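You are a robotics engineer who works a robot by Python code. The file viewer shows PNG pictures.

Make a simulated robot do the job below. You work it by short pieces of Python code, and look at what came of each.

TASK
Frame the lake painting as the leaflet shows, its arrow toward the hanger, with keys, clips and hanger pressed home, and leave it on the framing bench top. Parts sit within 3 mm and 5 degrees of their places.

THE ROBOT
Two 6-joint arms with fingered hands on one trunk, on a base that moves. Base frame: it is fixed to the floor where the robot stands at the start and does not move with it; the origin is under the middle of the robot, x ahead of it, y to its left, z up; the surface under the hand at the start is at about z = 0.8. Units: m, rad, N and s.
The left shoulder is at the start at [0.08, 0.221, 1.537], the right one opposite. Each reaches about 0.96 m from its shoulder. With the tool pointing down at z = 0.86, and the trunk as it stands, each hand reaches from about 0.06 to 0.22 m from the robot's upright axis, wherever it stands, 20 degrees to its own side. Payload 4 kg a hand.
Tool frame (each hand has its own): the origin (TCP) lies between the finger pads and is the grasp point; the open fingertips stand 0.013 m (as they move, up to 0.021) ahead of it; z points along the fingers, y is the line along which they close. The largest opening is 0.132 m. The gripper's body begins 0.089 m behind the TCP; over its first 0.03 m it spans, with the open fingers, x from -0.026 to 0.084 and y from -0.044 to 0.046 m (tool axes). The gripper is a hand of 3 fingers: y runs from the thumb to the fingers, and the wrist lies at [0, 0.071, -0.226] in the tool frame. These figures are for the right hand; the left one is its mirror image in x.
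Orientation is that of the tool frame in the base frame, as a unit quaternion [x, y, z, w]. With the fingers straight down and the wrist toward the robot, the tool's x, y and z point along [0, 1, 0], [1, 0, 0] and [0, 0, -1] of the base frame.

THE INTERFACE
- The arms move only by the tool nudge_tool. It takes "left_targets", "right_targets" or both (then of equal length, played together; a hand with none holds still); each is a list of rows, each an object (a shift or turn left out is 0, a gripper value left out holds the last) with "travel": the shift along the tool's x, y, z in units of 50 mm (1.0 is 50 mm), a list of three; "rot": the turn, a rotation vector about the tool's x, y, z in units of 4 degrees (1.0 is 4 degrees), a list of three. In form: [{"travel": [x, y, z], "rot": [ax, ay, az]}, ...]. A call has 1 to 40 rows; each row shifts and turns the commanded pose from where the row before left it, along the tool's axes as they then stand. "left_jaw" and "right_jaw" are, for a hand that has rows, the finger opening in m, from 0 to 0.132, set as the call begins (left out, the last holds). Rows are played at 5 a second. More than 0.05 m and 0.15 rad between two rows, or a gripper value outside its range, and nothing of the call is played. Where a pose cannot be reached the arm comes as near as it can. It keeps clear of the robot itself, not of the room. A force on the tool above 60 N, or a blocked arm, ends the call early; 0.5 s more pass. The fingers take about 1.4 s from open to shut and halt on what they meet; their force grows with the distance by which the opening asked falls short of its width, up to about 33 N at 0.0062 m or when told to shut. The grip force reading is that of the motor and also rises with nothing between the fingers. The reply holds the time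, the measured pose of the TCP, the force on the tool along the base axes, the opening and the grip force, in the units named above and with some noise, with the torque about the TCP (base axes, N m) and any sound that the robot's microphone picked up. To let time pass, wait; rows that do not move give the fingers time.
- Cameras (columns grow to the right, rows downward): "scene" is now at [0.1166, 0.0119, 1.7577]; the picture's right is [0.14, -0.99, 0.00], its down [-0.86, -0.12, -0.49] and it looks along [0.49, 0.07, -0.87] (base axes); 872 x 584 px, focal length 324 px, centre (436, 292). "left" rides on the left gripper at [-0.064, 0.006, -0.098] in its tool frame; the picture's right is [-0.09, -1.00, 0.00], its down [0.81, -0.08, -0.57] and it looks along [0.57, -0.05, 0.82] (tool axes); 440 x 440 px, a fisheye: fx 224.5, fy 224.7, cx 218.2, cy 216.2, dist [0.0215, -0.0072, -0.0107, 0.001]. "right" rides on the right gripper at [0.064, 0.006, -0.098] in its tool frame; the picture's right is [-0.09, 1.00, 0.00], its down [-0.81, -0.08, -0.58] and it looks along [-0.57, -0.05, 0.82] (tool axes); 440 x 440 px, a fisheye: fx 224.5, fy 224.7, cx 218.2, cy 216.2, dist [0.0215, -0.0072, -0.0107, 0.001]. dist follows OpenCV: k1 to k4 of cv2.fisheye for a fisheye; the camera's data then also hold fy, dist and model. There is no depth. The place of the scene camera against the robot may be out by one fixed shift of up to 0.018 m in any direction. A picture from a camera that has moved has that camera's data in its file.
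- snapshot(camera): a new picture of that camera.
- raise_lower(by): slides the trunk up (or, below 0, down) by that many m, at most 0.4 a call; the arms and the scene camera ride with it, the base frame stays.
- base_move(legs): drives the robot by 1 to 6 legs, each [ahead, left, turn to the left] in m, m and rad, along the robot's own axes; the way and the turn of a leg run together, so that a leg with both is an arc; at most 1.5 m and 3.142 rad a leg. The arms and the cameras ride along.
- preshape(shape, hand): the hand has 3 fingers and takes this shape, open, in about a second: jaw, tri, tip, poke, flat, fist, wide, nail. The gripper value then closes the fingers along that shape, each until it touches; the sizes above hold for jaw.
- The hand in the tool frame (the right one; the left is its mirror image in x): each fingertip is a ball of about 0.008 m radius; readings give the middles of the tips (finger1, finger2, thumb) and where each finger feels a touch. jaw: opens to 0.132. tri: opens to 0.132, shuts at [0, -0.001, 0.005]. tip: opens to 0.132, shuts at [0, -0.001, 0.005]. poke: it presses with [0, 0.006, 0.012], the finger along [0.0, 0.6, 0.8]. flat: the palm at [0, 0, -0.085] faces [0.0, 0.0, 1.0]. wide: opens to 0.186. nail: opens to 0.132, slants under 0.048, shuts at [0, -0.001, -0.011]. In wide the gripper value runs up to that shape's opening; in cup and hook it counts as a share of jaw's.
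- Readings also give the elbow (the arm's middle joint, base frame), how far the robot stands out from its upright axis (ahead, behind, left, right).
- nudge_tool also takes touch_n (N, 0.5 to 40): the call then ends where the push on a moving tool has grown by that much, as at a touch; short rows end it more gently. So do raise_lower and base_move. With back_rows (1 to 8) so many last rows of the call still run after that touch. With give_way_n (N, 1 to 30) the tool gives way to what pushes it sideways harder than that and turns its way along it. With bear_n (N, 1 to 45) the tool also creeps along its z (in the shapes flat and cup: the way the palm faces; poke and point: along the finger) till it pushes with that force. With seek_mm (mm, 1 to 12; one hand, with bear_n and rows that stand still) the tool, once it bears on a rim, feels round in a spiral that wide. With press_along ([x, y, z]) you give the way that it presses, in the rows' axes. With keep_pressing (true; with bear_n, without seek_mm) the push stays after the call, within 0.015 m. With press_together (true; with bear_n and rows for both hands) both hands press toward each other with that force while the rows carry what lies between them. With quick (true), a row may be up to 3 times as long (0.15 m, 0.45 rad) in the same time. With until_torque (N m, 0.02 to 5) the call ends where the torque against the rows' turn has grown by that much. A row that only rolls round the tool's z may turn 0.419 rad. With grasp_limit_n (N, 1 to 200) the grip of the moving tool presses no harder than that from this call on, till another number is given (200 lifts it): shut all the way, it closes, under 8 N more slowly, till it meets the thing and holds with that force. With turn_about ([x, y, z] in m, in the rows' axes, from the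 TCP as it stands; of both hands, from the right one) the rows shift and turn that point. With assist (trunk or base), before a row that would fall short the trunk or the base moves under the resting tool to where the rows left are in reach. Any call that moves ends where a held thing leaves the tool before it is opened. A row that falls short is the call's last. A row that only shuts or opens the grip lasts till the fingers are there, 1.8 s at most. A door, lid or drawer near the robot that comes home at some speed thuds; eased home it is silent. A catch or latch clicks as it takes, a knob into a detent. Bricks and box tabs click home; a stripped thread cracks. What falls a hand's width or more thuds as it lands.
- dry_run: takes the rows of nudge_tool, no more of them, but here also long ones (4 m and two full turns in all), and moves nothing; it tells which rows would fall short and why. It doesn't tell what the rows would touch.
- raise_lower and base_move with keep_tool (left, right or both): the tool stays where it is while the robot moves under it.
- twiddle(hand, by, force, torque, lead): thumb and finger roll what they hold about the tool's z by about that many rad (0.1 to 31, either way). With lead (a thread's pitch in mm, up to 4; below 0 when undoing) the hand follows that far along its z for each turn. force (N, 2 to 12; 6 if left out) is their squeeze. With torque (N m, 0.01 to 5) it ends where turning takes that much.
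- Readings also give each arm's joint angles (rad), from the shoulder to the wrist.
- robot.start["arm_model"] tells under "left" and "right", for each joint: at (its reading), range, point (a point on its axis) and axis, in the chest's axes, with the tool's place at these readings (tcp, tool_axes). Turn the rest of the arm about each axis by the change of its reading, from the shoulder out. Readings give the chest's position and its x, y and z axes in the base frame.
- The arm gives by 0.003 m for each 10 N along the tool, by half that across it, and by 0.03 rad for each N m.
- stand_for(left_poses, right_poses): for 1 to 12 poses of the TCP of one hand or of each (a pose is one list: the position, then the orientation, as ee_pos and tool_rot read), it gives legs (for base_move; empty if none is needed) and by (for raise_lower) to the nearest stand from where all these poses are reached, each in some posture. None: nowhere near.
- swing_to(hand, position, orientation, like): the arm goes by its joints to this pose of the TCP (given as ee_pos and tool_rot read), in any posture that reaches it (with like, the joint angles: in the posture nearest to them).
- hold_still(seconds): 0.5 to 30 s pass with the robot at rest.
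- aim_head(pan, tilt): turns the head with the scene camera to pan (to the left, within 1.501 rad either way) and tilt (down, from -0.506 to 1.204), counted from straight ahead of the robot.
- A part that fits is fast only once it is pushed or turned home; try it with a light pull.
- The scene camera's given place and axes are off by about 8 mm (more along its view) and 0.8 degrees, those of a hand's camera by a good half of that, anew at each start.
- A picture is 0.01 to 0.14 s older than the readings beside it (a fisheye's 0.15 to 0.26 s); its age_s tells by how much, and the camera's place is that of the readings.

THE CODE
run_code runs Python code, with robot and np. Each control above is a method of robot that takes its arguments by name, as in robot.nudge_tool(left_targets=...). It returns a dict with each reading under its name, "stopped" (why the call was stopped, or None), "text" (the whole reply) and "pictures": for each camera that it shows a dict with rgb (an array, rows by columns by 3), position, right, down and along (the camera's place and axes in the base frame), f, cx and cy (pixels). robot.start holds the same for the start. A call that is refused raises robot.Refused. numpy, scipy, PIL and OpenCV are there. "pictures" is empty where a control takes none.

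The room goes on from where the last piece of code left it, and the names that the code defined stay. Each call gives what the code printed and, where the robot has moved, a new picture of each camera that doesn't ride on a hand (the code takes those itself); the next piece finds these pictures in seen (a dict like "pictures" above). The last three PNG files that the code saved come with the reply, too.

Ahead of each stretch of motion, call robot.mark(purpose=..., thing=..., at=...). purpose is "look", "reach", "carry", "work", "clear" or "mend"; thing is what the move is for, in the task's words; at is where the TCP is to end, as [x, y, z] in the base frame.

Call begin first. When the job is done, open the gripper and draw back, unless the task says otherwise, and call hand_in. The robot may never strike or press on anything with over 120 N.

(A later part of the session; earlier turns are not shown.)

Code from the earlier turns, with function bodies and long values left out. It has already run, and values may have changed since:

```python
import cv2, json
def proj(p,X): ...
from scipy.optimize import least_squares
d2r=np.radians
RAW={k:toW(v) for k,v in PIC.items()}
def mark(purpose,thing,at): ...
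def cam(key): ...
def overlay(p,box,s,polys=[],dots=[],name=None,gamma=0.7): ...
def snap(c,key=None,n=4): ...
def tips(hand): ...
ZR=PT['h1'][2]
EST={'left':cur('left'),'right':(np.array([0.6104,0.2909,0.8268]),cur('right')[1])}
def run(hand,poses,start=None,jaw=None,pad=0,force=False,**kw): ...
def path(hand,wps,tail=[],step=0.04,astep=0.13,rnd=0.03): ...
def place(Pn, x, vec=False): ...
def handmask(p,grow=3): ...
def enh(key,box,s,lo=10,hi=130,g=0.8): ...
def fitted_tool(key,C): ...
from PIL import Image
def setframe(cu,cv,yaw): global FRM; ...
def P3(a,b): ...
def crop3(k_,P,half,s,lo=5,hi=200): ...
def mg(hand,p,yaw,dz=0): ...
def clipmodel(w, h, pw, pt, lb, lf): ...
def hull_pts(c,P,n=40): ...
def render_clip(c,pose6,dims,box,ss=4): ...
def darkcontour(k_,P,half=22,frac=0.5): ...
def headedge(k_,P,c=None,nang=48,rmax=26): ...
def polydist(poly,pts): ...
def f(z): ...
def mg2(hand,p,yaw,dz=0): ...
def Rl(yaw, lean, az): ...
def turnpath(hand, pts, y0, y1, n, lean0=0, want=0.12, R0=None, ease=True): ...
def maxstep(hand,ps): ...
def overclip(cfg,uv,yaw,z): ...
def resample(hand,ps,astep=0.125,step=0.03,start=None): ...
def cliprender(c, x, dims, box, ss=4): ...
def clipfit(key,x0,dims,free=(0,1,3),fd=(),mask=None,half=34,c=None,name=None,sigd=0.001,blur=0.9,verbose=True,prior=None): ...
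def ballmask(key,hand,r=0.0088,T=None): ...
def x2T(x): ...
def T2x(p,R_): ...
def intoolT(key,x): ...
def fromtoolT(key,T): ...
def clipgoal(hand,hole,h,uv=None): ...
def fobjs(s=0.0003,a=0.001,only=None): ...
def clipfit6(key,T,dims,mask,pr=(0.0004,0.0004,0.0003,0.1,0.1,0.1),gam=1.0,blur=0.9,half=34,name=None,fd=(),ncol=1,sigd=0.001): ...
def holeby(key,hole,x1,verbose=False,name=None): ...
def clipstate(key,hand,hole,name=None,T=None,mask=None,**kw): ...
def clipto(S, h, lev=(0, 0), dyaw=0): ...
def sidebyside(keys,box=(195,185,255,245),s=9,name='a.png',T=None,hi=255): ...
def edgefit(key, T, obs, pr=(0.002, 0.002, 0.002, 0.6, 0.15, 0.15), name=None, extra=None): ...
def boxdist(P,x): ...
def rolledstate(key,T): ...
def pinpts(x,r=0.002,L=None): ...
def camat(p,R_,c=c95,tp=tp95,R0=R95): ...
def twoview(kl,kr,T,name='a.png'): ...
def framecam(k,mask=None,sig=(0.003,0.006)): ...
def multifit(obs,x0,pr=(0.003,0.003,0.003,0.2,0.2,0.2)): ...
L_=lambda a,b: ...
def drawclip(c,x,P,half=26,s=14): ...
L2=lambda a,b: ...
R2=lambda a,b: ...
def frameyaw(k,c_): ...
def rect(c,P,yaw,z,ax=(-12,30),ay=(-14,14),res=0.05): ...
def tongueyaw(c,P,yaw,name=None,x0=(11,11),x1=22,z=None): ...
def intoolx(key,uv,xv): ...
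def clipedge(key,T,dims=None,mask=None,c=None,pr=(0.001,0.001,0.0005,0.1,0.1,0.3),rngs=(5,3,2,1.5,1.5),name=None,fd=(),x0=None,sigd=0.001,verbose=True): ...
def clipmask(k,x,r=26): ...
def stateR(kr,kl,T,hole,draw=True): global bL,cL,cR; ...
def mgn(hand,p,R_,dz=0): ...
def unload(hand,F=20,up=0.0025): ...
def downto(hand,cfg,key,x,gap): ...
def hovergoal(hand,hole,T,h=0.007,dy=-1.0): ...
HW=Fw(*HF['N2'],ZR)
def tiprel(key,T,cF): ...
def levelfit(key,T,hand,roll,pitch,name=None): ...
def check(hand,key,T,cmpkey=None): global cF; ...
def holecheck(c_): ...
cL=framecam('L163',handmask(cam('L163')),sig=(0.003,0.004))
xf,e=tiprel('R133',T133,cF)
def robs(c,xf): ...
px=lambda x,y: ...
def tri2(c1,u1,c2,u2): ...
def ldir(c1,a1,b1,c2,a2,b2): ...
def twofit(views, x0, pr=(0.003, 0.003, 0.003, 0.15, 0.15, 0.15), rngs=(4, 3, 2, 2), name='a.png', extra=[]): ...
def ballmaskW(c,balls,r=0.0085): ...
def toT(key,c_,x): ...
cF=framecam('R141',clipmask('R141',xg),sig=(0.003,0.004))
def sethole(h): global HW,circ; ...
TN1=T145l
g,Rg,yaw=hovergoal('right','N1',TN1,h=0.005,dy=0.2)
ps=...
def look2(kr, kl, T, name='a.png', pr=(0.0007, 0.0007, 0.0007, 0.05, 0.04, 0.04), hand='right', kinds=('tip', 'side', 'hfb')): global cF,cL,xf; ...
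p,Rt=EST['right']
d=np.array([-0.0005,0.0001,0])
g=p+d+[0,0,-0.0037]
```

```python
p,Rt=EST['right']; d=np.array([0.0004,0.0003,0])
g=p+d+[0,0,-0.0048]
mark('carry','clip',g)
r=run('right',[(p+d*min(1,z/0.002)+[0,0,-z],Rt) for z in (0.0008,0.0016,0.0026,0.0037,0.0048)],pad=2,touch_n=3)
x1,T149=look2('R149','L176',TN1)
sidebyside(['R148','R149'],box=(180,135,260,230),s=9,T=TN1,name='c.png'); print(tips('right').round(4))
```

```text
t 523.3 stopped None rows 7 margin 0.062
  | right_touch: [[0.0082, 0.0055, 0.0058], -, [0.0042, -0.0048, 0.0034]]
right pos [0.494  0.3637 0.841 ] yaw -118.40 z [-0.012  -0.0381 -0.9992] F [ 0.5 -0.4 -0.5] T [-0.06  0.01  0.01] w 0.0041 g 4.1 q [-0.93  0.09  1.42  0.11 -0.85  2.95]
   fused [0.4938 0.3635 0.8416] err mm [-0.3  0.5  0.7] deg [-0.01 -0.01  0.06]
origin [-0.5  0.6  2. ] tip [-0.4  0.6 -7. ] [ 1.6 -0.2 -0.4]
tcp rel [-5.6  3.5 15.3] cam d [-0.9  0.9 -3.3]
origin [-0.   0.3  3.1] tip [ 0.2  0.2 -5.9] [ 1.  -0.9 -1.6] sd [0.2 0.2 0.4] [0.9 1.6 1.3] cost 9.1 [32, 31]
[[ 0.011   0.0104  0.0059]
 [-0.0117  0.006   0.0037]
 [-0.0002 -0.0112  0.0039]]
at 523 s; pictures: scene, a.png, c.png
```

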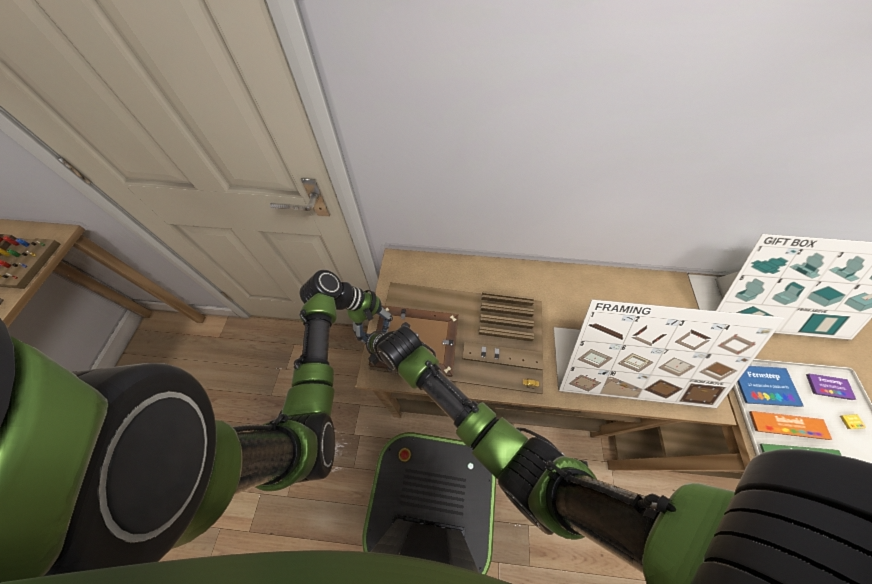

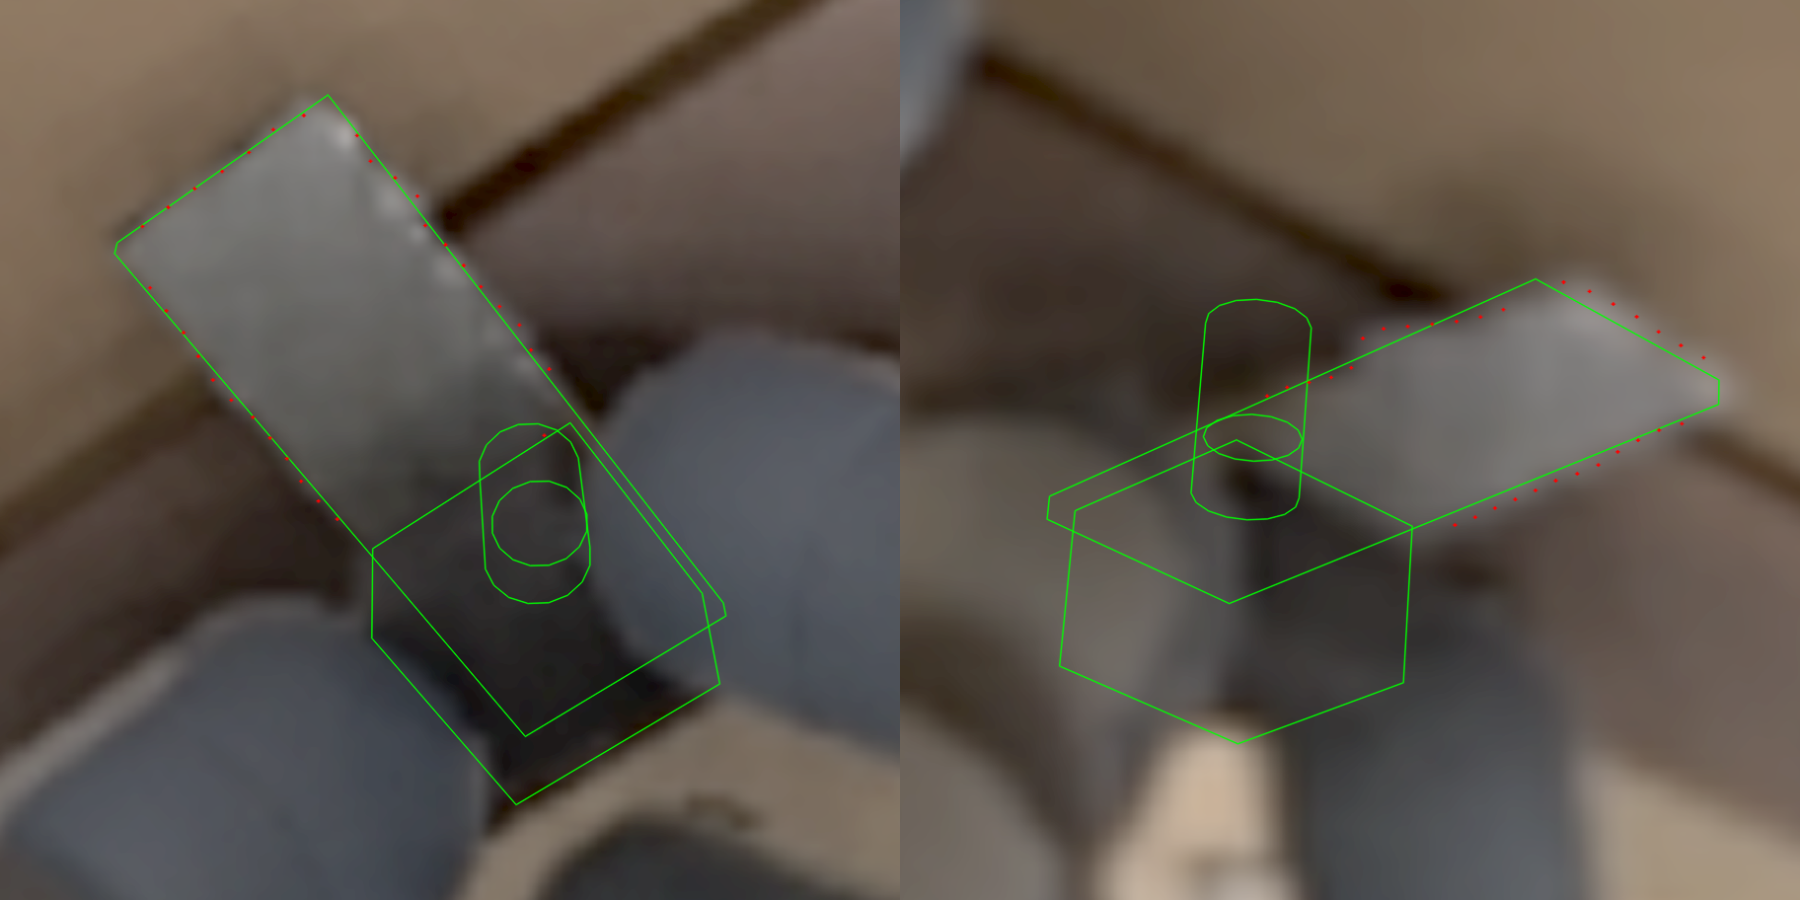

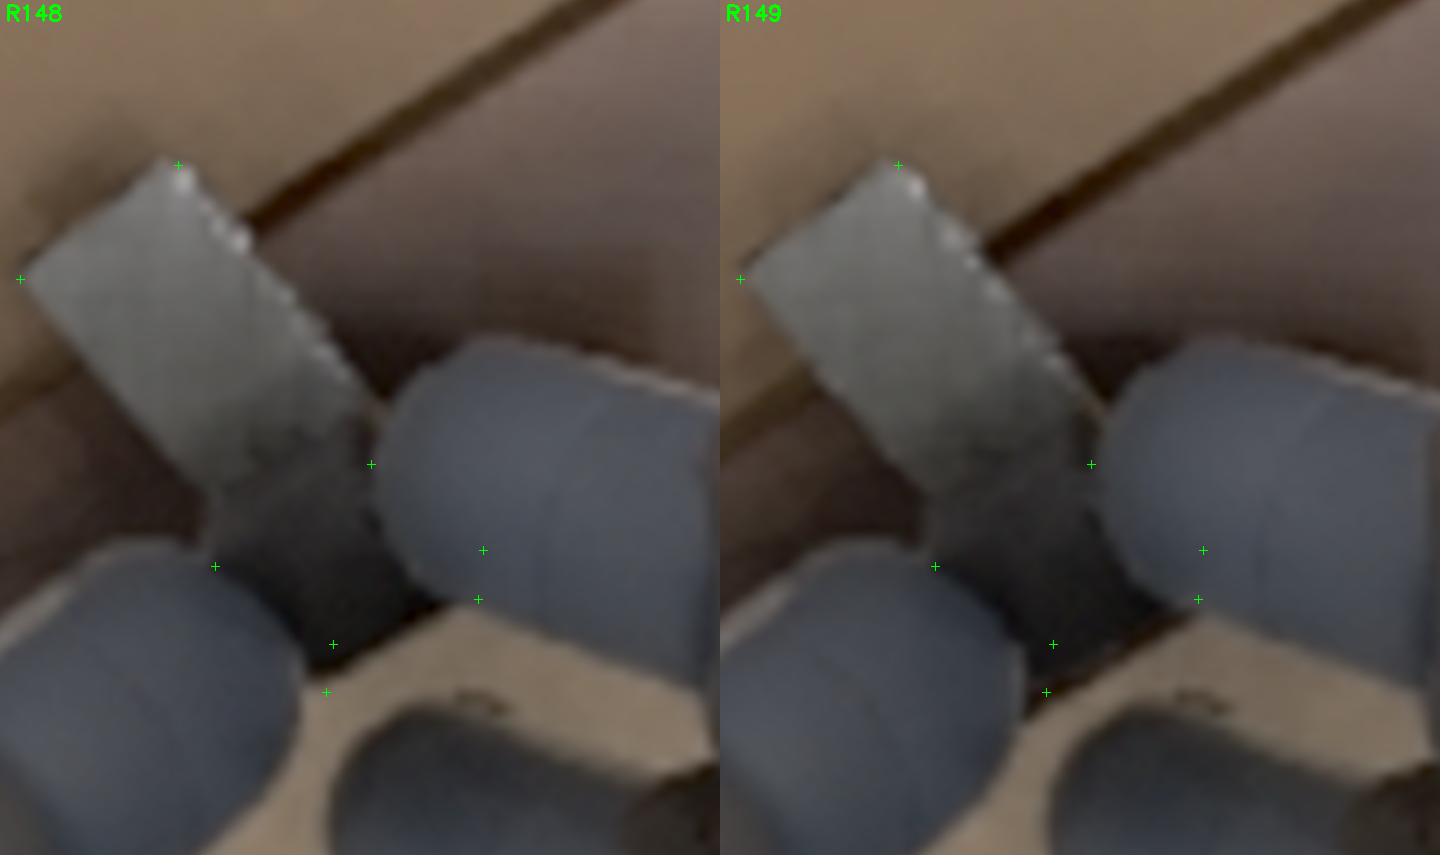

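```python
p,Rt=EST['right']
mark('work','clip',p+[0,0,-0.004])
r=run('right',[(p+[0,0,-0.0005],Rt)],pad=4,grasp_limit_n=10)
x1,T150=look2('R150','L177',TN1,pr=(0.001,0.001,0.001,0.1,0.04,0.04))
tongueyaw(cF,HW,FRM[2],z=ZR+0.002,name='b.png'); print(tips('right').round(4))
```

```text
t 524.4 stopped None rows 5 margin 0.065
  | right_touch: [[0.009, 0.007, 0.006], -, [0.003, -0.0044, 0.0042]]
right pos [0.4939 0.3634 0.8412] yaw -118.40 z [-0.012  -0.0381 -0.9992] F [ 0.2 -0.  -0.1] T [ 0.02 -0.02 -0.01] w 0.0022 g 9.8 q [-0.93  0.09  1.42  0.11 -0.85  2.95]
   fused [0.4938 0.3632 0.8418] err mm [-0.3  0.2  1.4] deg [-0.  0.  0.]
origin [-0.4  0.3  2.3] tip [-0.3  0.2 -6.7] [ 1.6 -0.2 -0.4]
tcp rel [-5.5  3.2 15.7] cam d [-0.7  0.8 -3.1]
origin [-0.2 -0.4  3.5] tip [ 0.2 -0.2 -5.5] [ 2.7  1.6 -2.7] sd [0.1 0.3 0.4] [1.  1.5 1.2] cost 9.4 [37, 31]
edge angles 1.8 -0.1 | width 12.0 | mid at 20 mm 0.54 -> 1.5 deg
[[ 0.011   0.0104  0.0059]
 [-0.012   0.0014  0.0027]
 [ 0.0002 -0.0093  0.0024]]
at 524 s; pictures: scene, a.png, b.png
```

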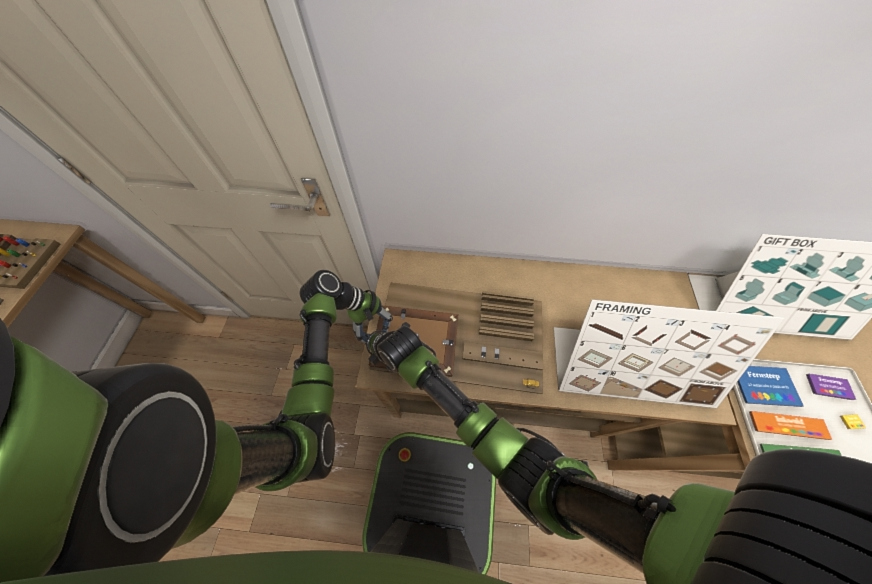

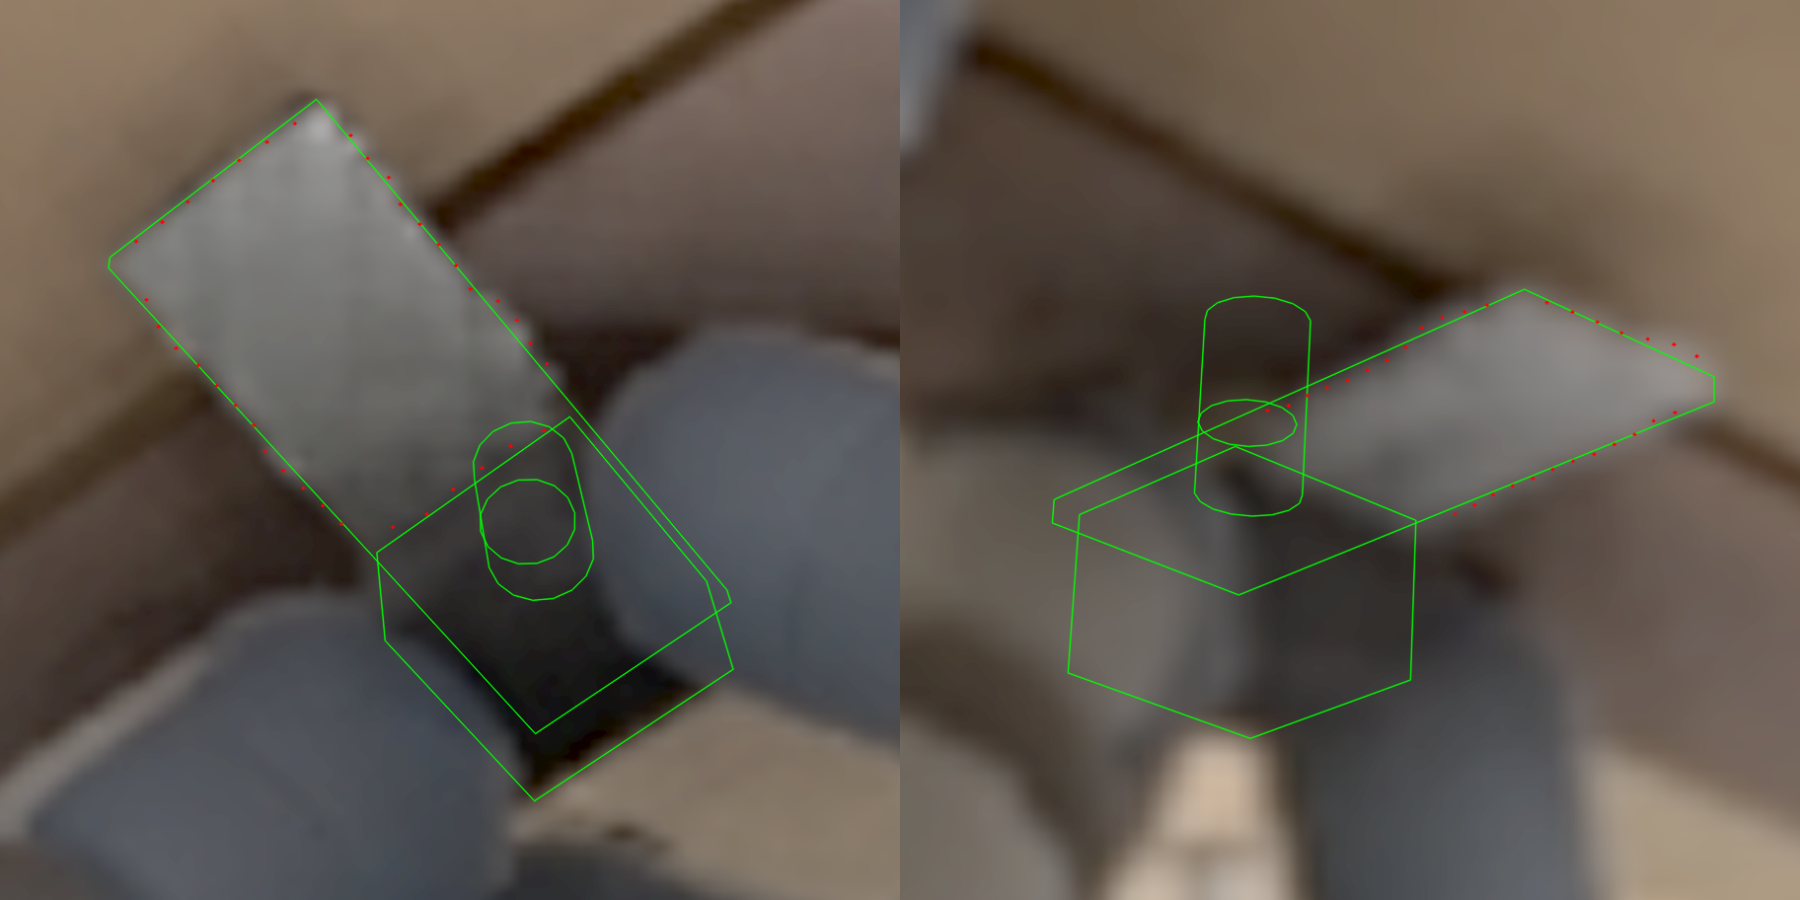

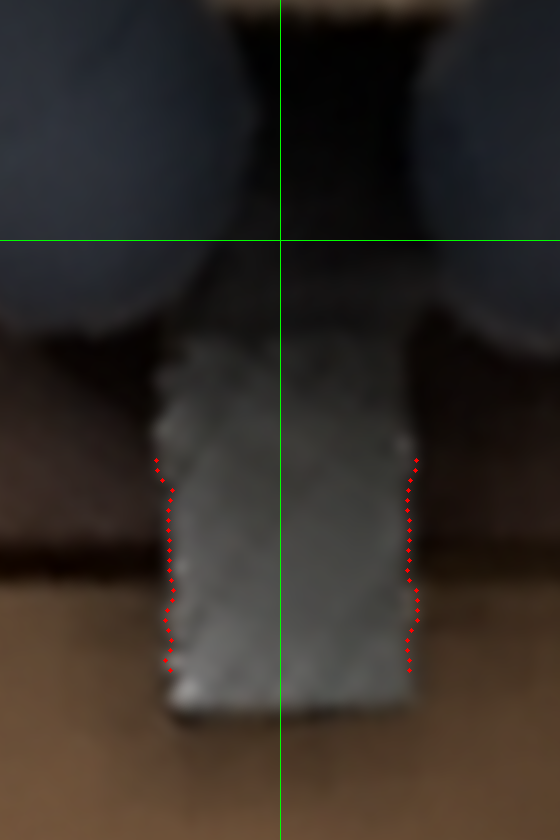

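```python
r=run('right',[EST['right']]*9,bear_n=20)
snap('right','R151',n=6); xg=np.r_[HW+[0,0,0.000],d2r(2),0,0]; cF=framecam('R151',clipmask('R151',xg),sig=(0.003,0.004))
tongueyaw(cF,HW,FRM[2],z=ZR,name='a.png')
x11,T151=look2('R151','L178',toT('R151',cF,xg),name='c.png',pr=(0.001,0.001,0.002,0.1,0.05,0.05))
print(frameyaw('R151',cF),frameyaw('L178',cL))
```

```text
t 526.4 stopped None rows 9 margin 0.065
  | right_touch: [[0.0089, 0.0096, 0.0114], -, [0.0008, -0.0058, 0.0058]]
  | heard: snap
right pos [0.4955 0.364  0.836 ] yaw -118.51 z [-0.0082 -0.0393 -0.9992] F [-2.6 -2.3 19.2] T [-0.28 -0.04 -0.04] w 0.004 g 9.9 q [-0.93  0.1   1.39  0.11 -0.83  2.95]
   fused [0.495  0.3637 0.8365] err mm [ 0.9  0.6 -3.9] deg [-0.04 -0.25 -0.13]
edge angles 2.2 -0.8 | width 11.4 | mid at 20 mm 0.35 -> 1.0 deg
origin [ 0.  0. -0.] tip [ 0.  0. -9.] [ 2. -0. -0.]
tcp rel [-4.6  4.2 11.8] cam d [-0.7  1.4 -1.6]
origin [-0.1  0.1  0.3] tip [ 0.2  0.3 -8.7] [ 1.8  1.3 -1.9] sd [0.2 0.3 0.5] [1.  1.7 1.5] cost 7.3 [35, 31]
(array([0.5804, 0.3121]), np.float64(0.94)) (array([0.583 , 0.3136]), np.float64(1.09))
at 526 s; pictures: scene, a.png, c.png
```

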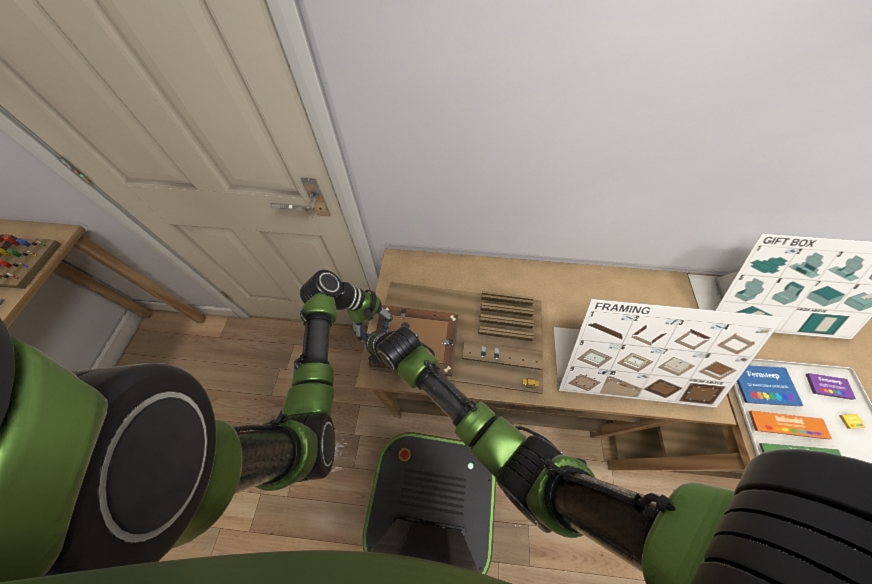

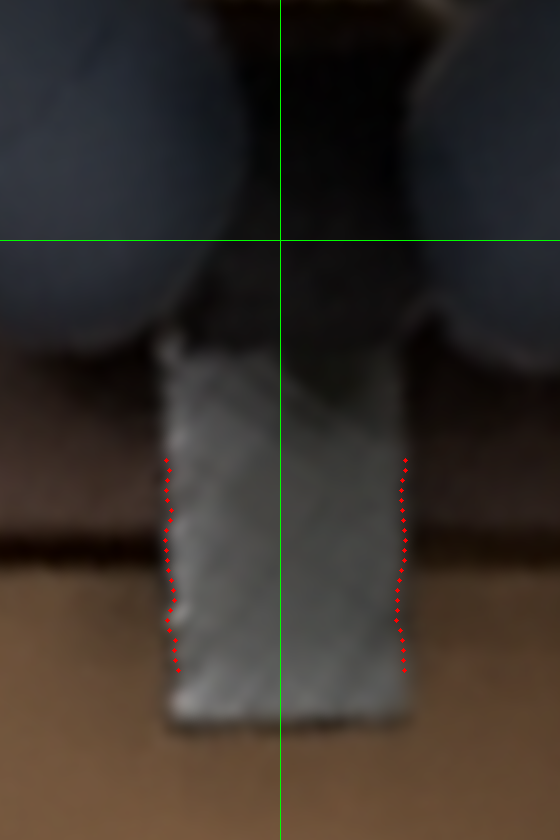

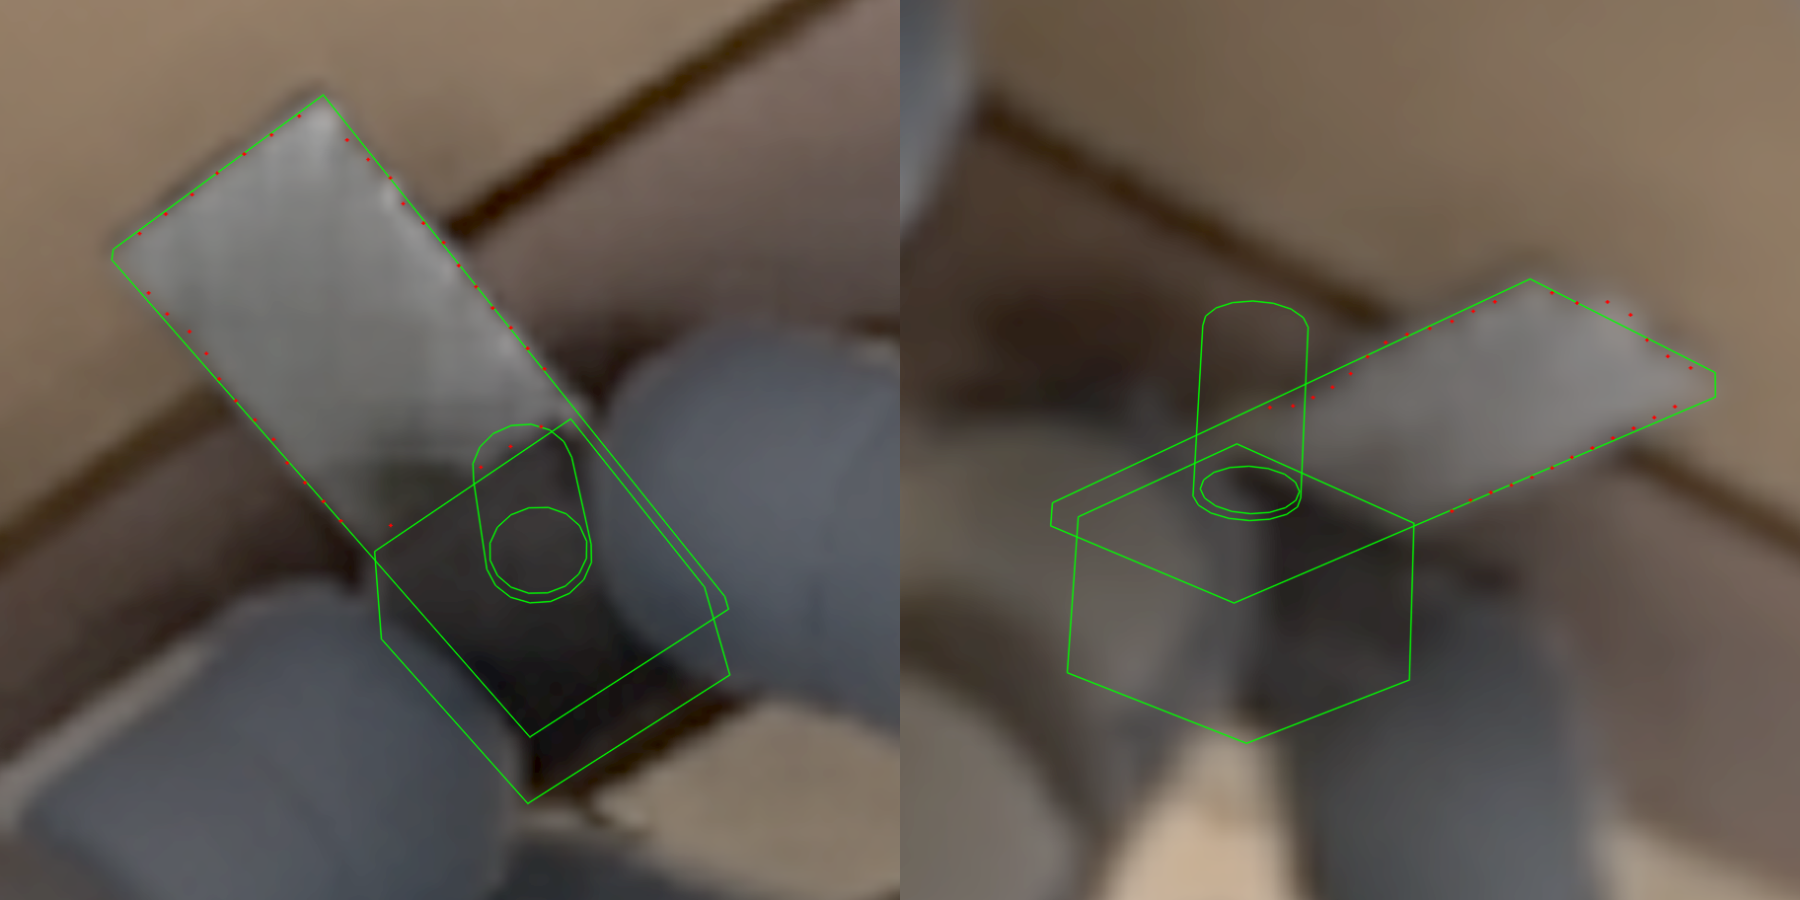

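```python
HP=np.array([0.5005,-0.027,0.822])
ims=[]
for k in [k for k in RAW if k[0] in 'RL']:
    c=cam(k); uv=proj(c,HP); D=np.linalg.norm(HP-c['position'])
    if D<0.21 and np.hypot(*(uv-218))<200 and (HP-c['position'])@c['along']>0:
        v=c['position']-HP; print(k,uv.round(0),round(D,3),'az %.0f el %.0f'%(np.degrees(np.arctan2(v[1],v[0])),np.degrees(np.arcsin(v[2]/D))))
        ims.append(k)
def crop(k,P,half=36,s=6,**kw):
    uv=proj(cam(k),P); im=np.ascontiguousarray(enh(k,(uv[0]-half,uv[1]-half,uv[0]+half,uv[1]+half),s,0,200,0.7)); im=cv2.resize(im,(2*half*s,2*half*s)); cv2.putText(im,k,(5,20),0,0.7,(0,255,0),2); return im
sel=ims[-16:]; I=[crop(k,HP) for k in sel]
while len(I)%4: I.append(I[0]*0)
Image.fromarray(np.vstack([np.hstack(I[i:i+4]) for i in range(0,len(I),4)])).save('a.png')
```

```text
R21 [265. 192.] 0.186 az 19 el 59
R22 [265. 192.] 0.186 az 19 el 59
R38 [405. 181.] 0.187 az 64 el 38
R72 [342. 209.] 0.163 az 40 el 42
R73 [351. 219.] 0.163 az 41 el 39
R74 [369. 215.] 0.171 az 46 el 40
R75 [380. 210.] 0.166 az 50 el 39
R77 [314. 186.] 0.142 az 41 el 55
R78 [332. 200.] 0.13 az 44 el 49
R79 [331. 200.] 0.13 az 44 el 49
R80 [330. 172.] 0.17 az 51 el 54
R94 [195.  88.] 0.139 az -76 el 85
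R95 [194.  86.] 0.138 az -81 el 85
R108 [318. 188.] 0.191 az 17 el 52
R109 [330. 207.] 0.172 az 16 el 46
R110 [339. 214.] 0.165 az 17 el 44
R111 [343. 215.] 0.161 az 18 el 43
R112 [343. 216.] 0.161 az 18 el 43
R113 [329. 202.] 0.176 az 17 el 47
R119 [283. 229.] 0.17 az -3 el 48
R120 [294. 242.] 0.158 az -2 el 44
R121 [295. 243.] 0.157 az -1 el 44
R122 [288. 225.] 0.173 az -1 el 49
R142 [239. 252.] 0.172 az -22 el 46
R143 [249. 265.] 0.165 az -19 el 42
R144 [247. 266.] 0.164 az -20 el 42
R145 [245. 245.] 0.179 az -19 el 47
at 526 s; pictures: a.png
```

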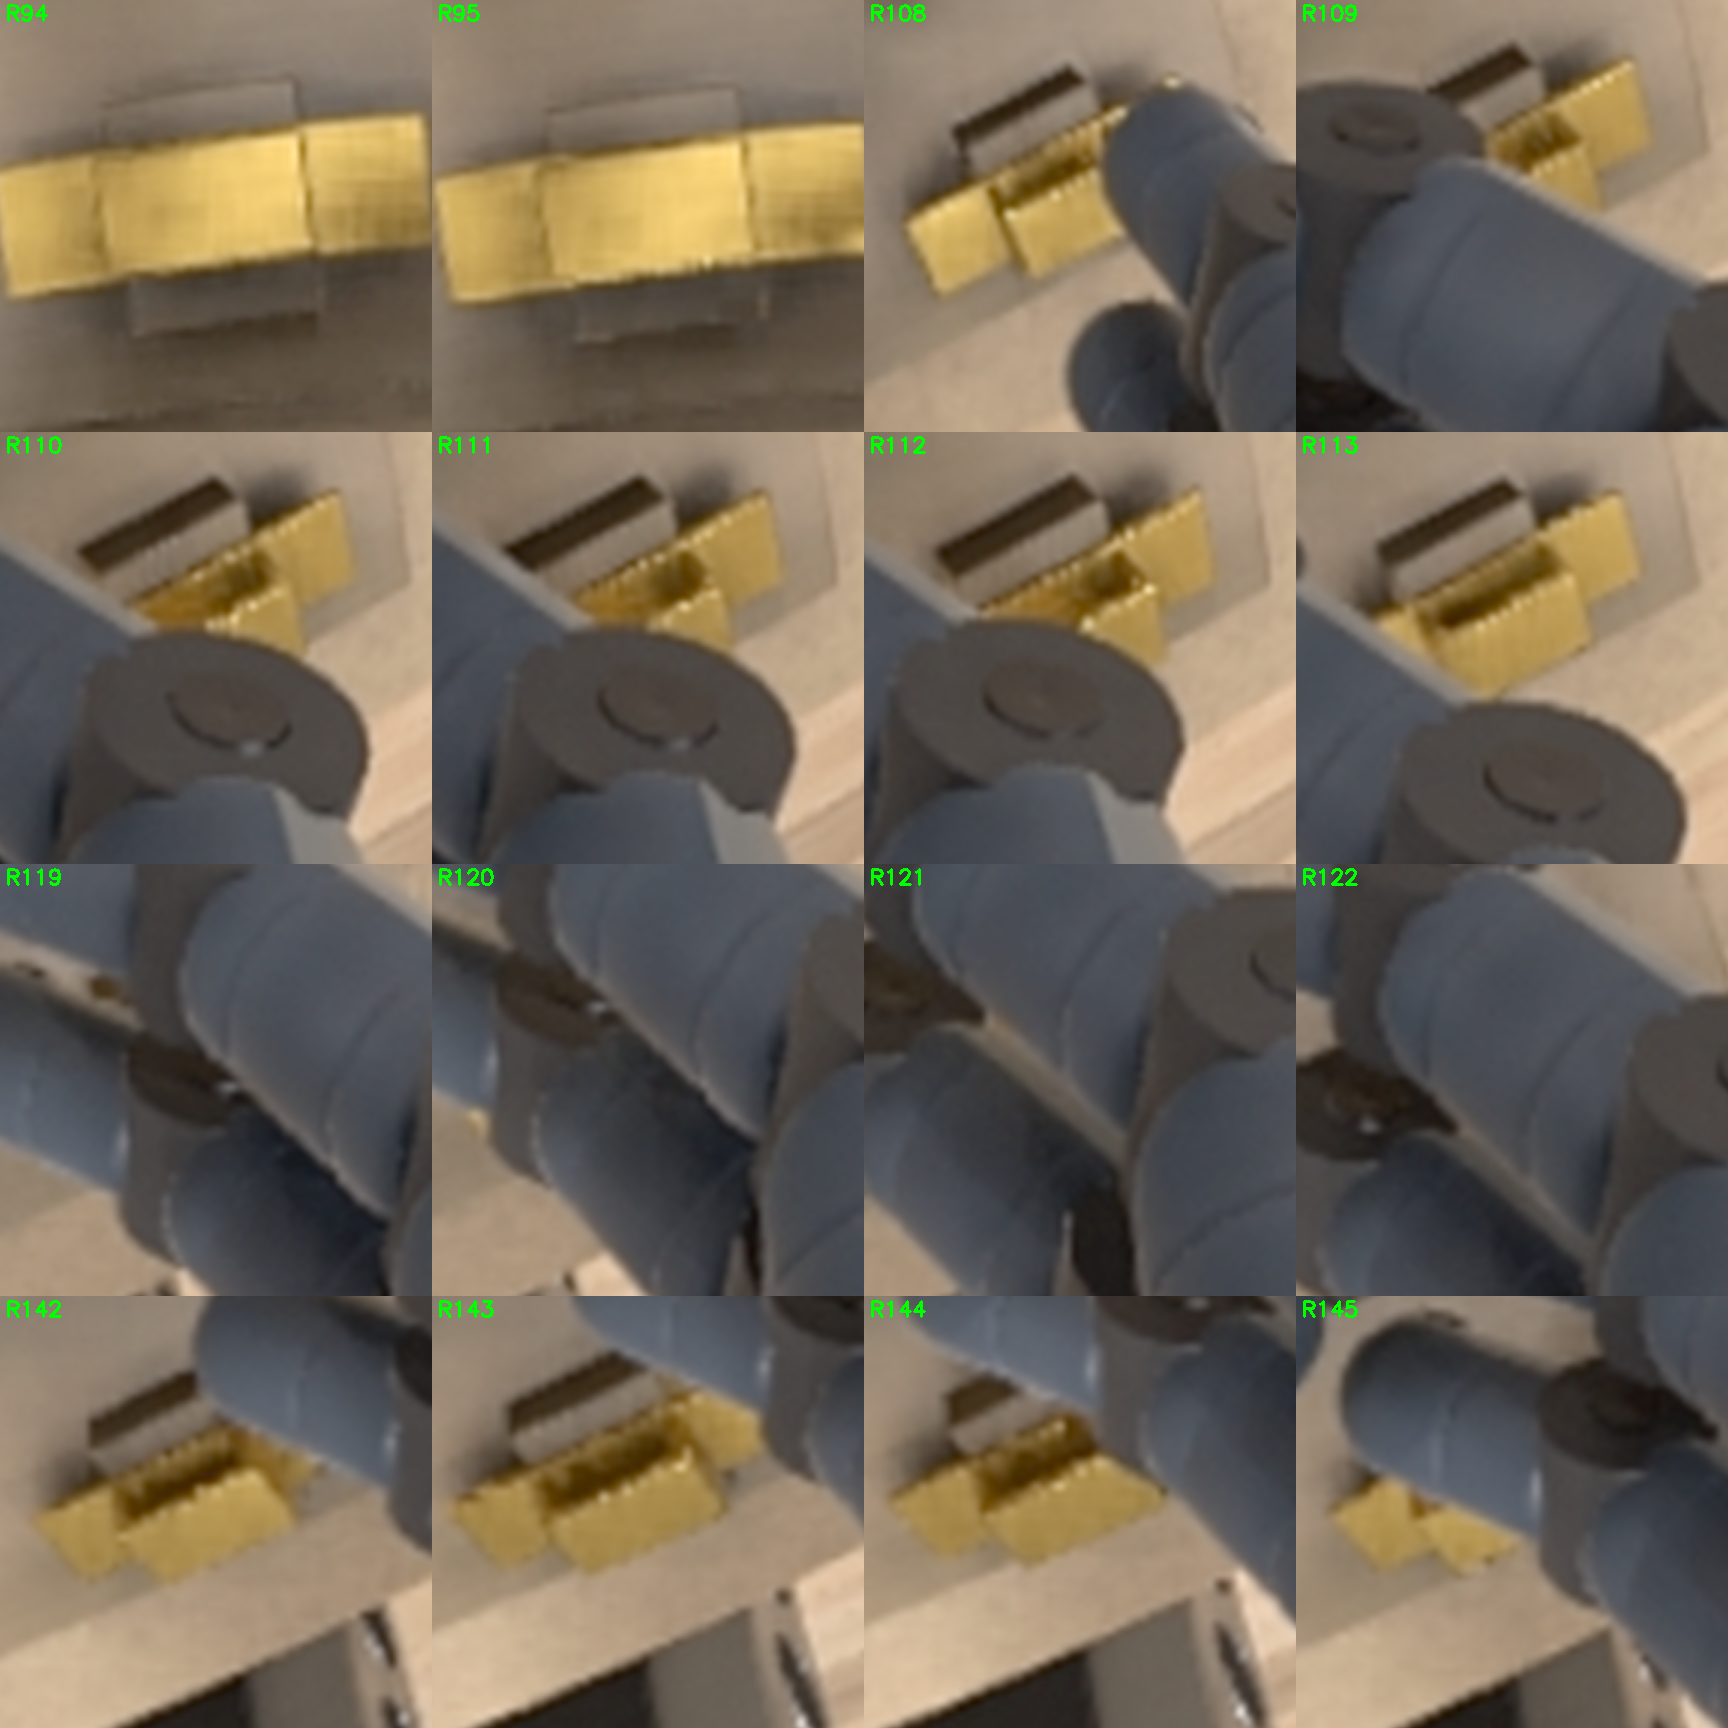

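```python
def hmodel(L,W,t,l,H):
    pl=np.array([[sx*W/2,sy*L/2,z] for z in(0,t) for sx,sy in((1,1),(1,-1),(-1,-1),(-1,1))])
    lp=np.array([[sx*W/2,sy*l/2,z] for z in(t,H) for sx,sy in((1,1),(1,-1),(-1,-1),(-1,1))]); return pl,lp
def boxedges(B): return [B[[0,1,2,3]],B[[4,5,6,7]]]+[B[[i,i+4]] for i in range(4)]
def yellow(c):
    im=c['rgb'].astype(float); return (im[...,0]+im[...,1])/2-im[...,2]
def hdraw(c,x,D,half=42,s=7,extra=[]):
    pl,lp=hmodel(*D); uv=proj(c,place(np.array([[0,0,0.003]]),x))[0]; box=(uv[0]-half,uv[1]-half,uv[0]+half,uv[1]+half)
    return cv2.resize(overlay(c,box,s,polys=[proj(c,place(e,x)) for e in [pl[4:]]+boxedges(lp)]+extra,gamma=0.7),(2*half*s,2*half*s))
HD=np.array([0.044,0.014,0.0015,0.021,0.010]); xh=np.r_[0.5005,-0.027,0.817,0,0,0]
I=[hdraw(cam(k),xh,HD) for k in ('R95','R108','R113','R142','R143','R77')]
Image.fromarray(np.vstack([np.hstack(I[:3]),np.hstack(I[3:])])).save('a.png')
```

```text
at 526 s; pictures: a.png
```

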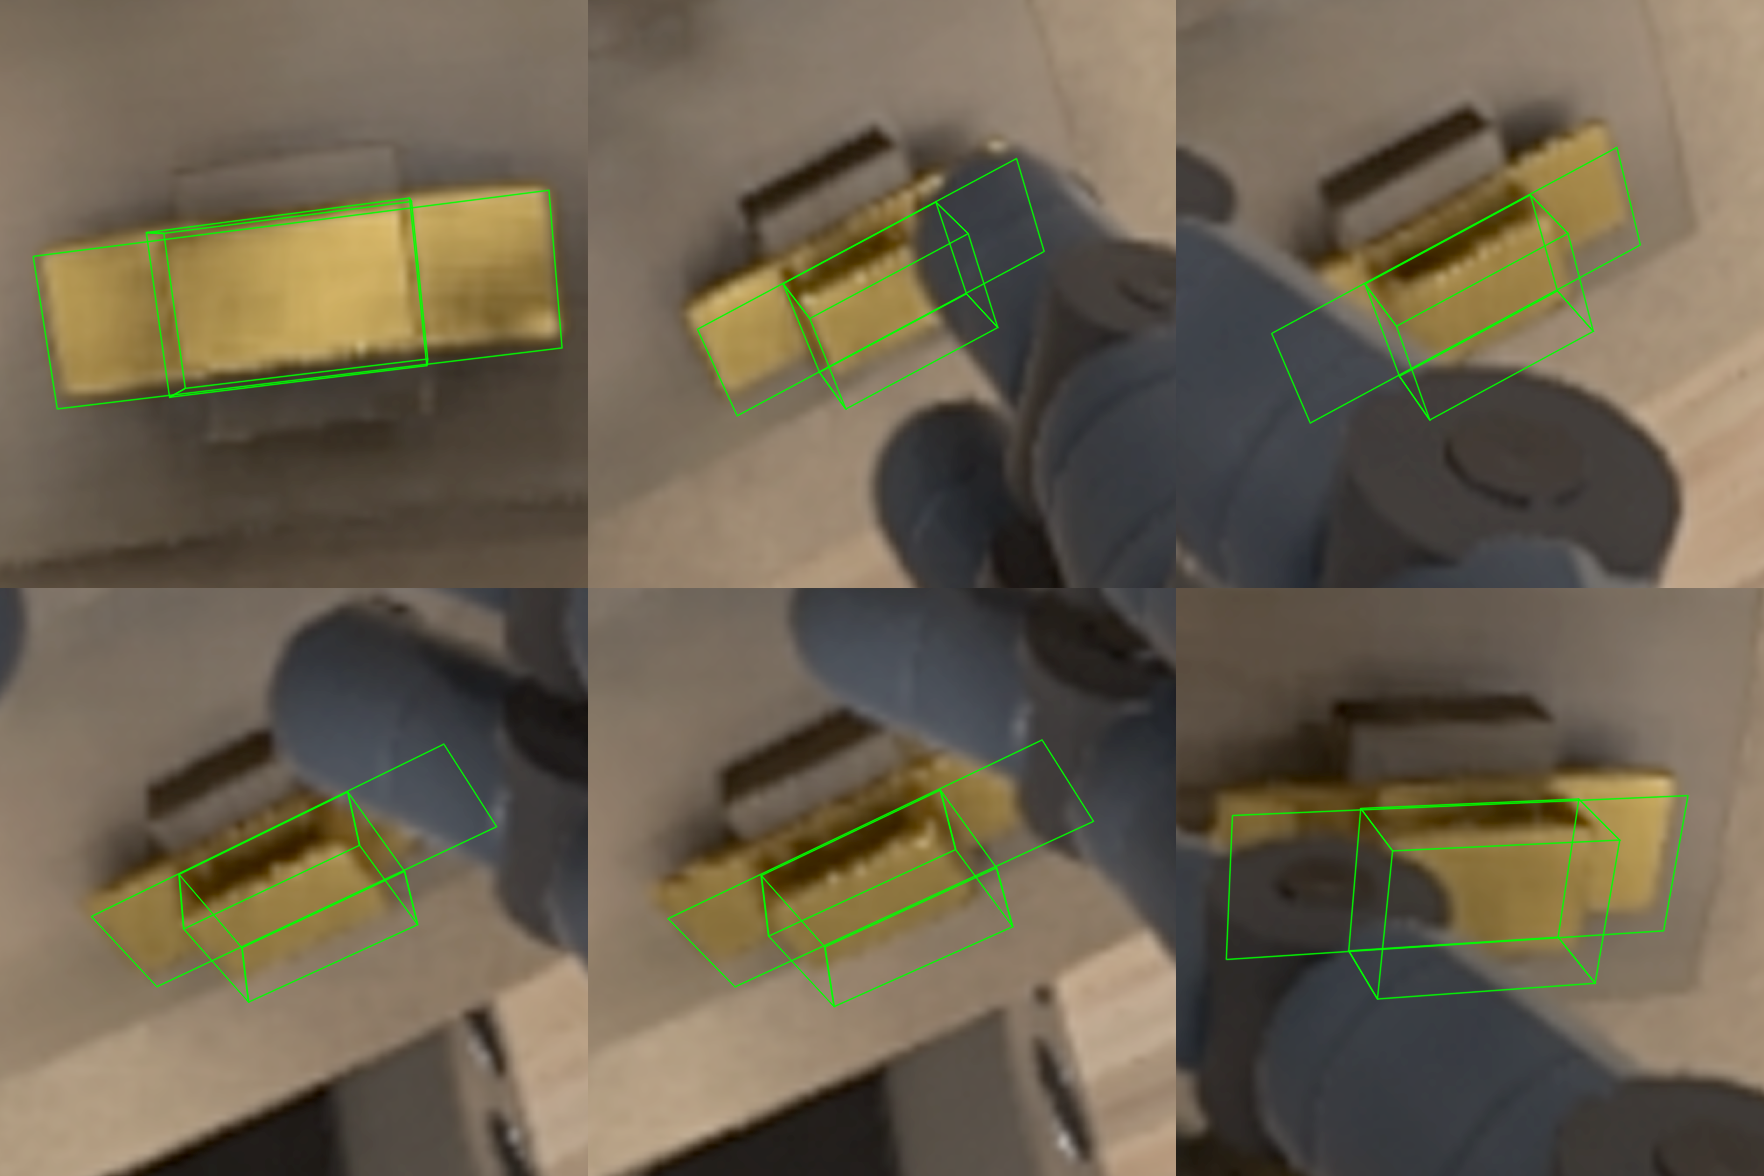

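```python
from scipy import ndimage as ndi
from scipy.spatial import ConvexHull
def sdpoly(poly,Q):
    # signed distance (+ outside) to a convex polygon, by its faces
    h=ConvexHull(poly); return (Q@h.equations[:,:2].T+h.equations[:,2]).max(1)
def brass(c):
    im=c['rgb'].astype(float); m=(im[...,0]+im[...,1])/2; return (m-im[...,2])/(m+12)
def fingers(c,grow=2):
    im=cv2.GaussianBlur(c['rgb'].astype(float),(0,0),0.7); m=(im[...,0]+im[...,1])/2; return ndi.binary_dilation((m-im[...,2])/(m+12)<0.105,iterations=grow)
def hsil(c,x,D,Q):
    pl,lp=hmodel(*D); return np.minimum(sdpoly(proj(c,place(pl,x)),Q),sdpoly(proj(c,place(lp,x)),Q))
def hpix(c,x,D,band=5,mask=None):
    uv=proj(c,x[:3]).round().astype(int); Yg,Xg=np.mgrid[max(uv[1]-60,0):min(uv[1]+60,440),max(uv[0]-60,0):min(uv[0]+60,440)]; Q=np.c_[Xg.ravel(),Yg.ravel()]
    d=hsil(c,x,D,Q); m=fingers(c) if mask is None else mask; ok=(np.abs(d)<band)&~m[Q[:,1],Q[:,0]]; Q=Q[ok]; d=d[ok]
    im=c['rgb'].astype(float); yv=(im[...,0]+im[...,1])/2-im[...,2]; b=brass(c)[Q[:,1],Q[:,0]]
    return Q.astype(float),b
from scipy.special import erf
def hfit(keys,x0,D0,freeD=True,camsig=0.001,bands=(7,4,3)):
    z=np.r_[np.zeros(4+5),np.zeros(3*len(keys))]
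    def un(z): return x0+np.r_[z[:4],0,0],D0+z[4:9]
    def camk(z,i): c=dict(cam(keys[i])); c['position']=c['position']+z[9+3*i:12+3*i]; return c
    for band in bands:
        x,D=un(z); PX=[hpix(camk(z,i),x,D,band) for i in range(len(keys))]
        def f(z):
            x,D=un(z); r=[]
            for i,(Q,b) in enumerate(PX):
                cov=0.5*(1-erf(hsil(camk(z,i),x,D,Q)/1.5)); r.append((np.clip((b-0.22)/0.33,0,1)-cov)/0.6)
            return np.r_[np.concatenate(r),z[4:9]/np.array([3,2,0.3,3,3])*1e3,z[9:]/camsig]
        z=least_squares(f,z,x_scale=np.r_[[1e-3]*3,0.03,[1e-3]*(len(z)-4)],max_nfev=12).x
    x,D=un(z); print(x.round(4),np.degrees(x[3]).round(1),(D*1e3).round(1),(z[9:].reshape(-1,3)*1e3).round(1)); return x,D,[camk(z,i) for i in range(len(keys))]
ks=['R95','R108','R113','R142','R143','R77','R21']
xh,HD,CC=hfit(ks,np.r_[0.5012,-0.027,0.8125,0,0,0],np.array([0.044,0.014,0.0015,0.021,0.009]))
I=[hdraw(c,xh,HD) for c in CC[:6]]
Image.fromarray(np.vstack([np.hstack(I[:3]),np.hstack(I[3:])])).save('a.png')
```

```text
[ 0.5021 -0.0266  0.8154 -0.0089  0.      0.    ] -0.5 [44.3 14.3  1.7 20.6  8.5] [[ 0.8  0.7 -0.5]
 [-0.2 -0.1  0.6]
 [-0.8  0.7  0.6]
 [ 0.5 -0.7 -0.5]
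 [-0.5 -0.8  0.6]
 [-0.5 -0.9 -0.7]
 [ 0.5  1.2 -0.2]]
at 526 s; pictures: a.png
```

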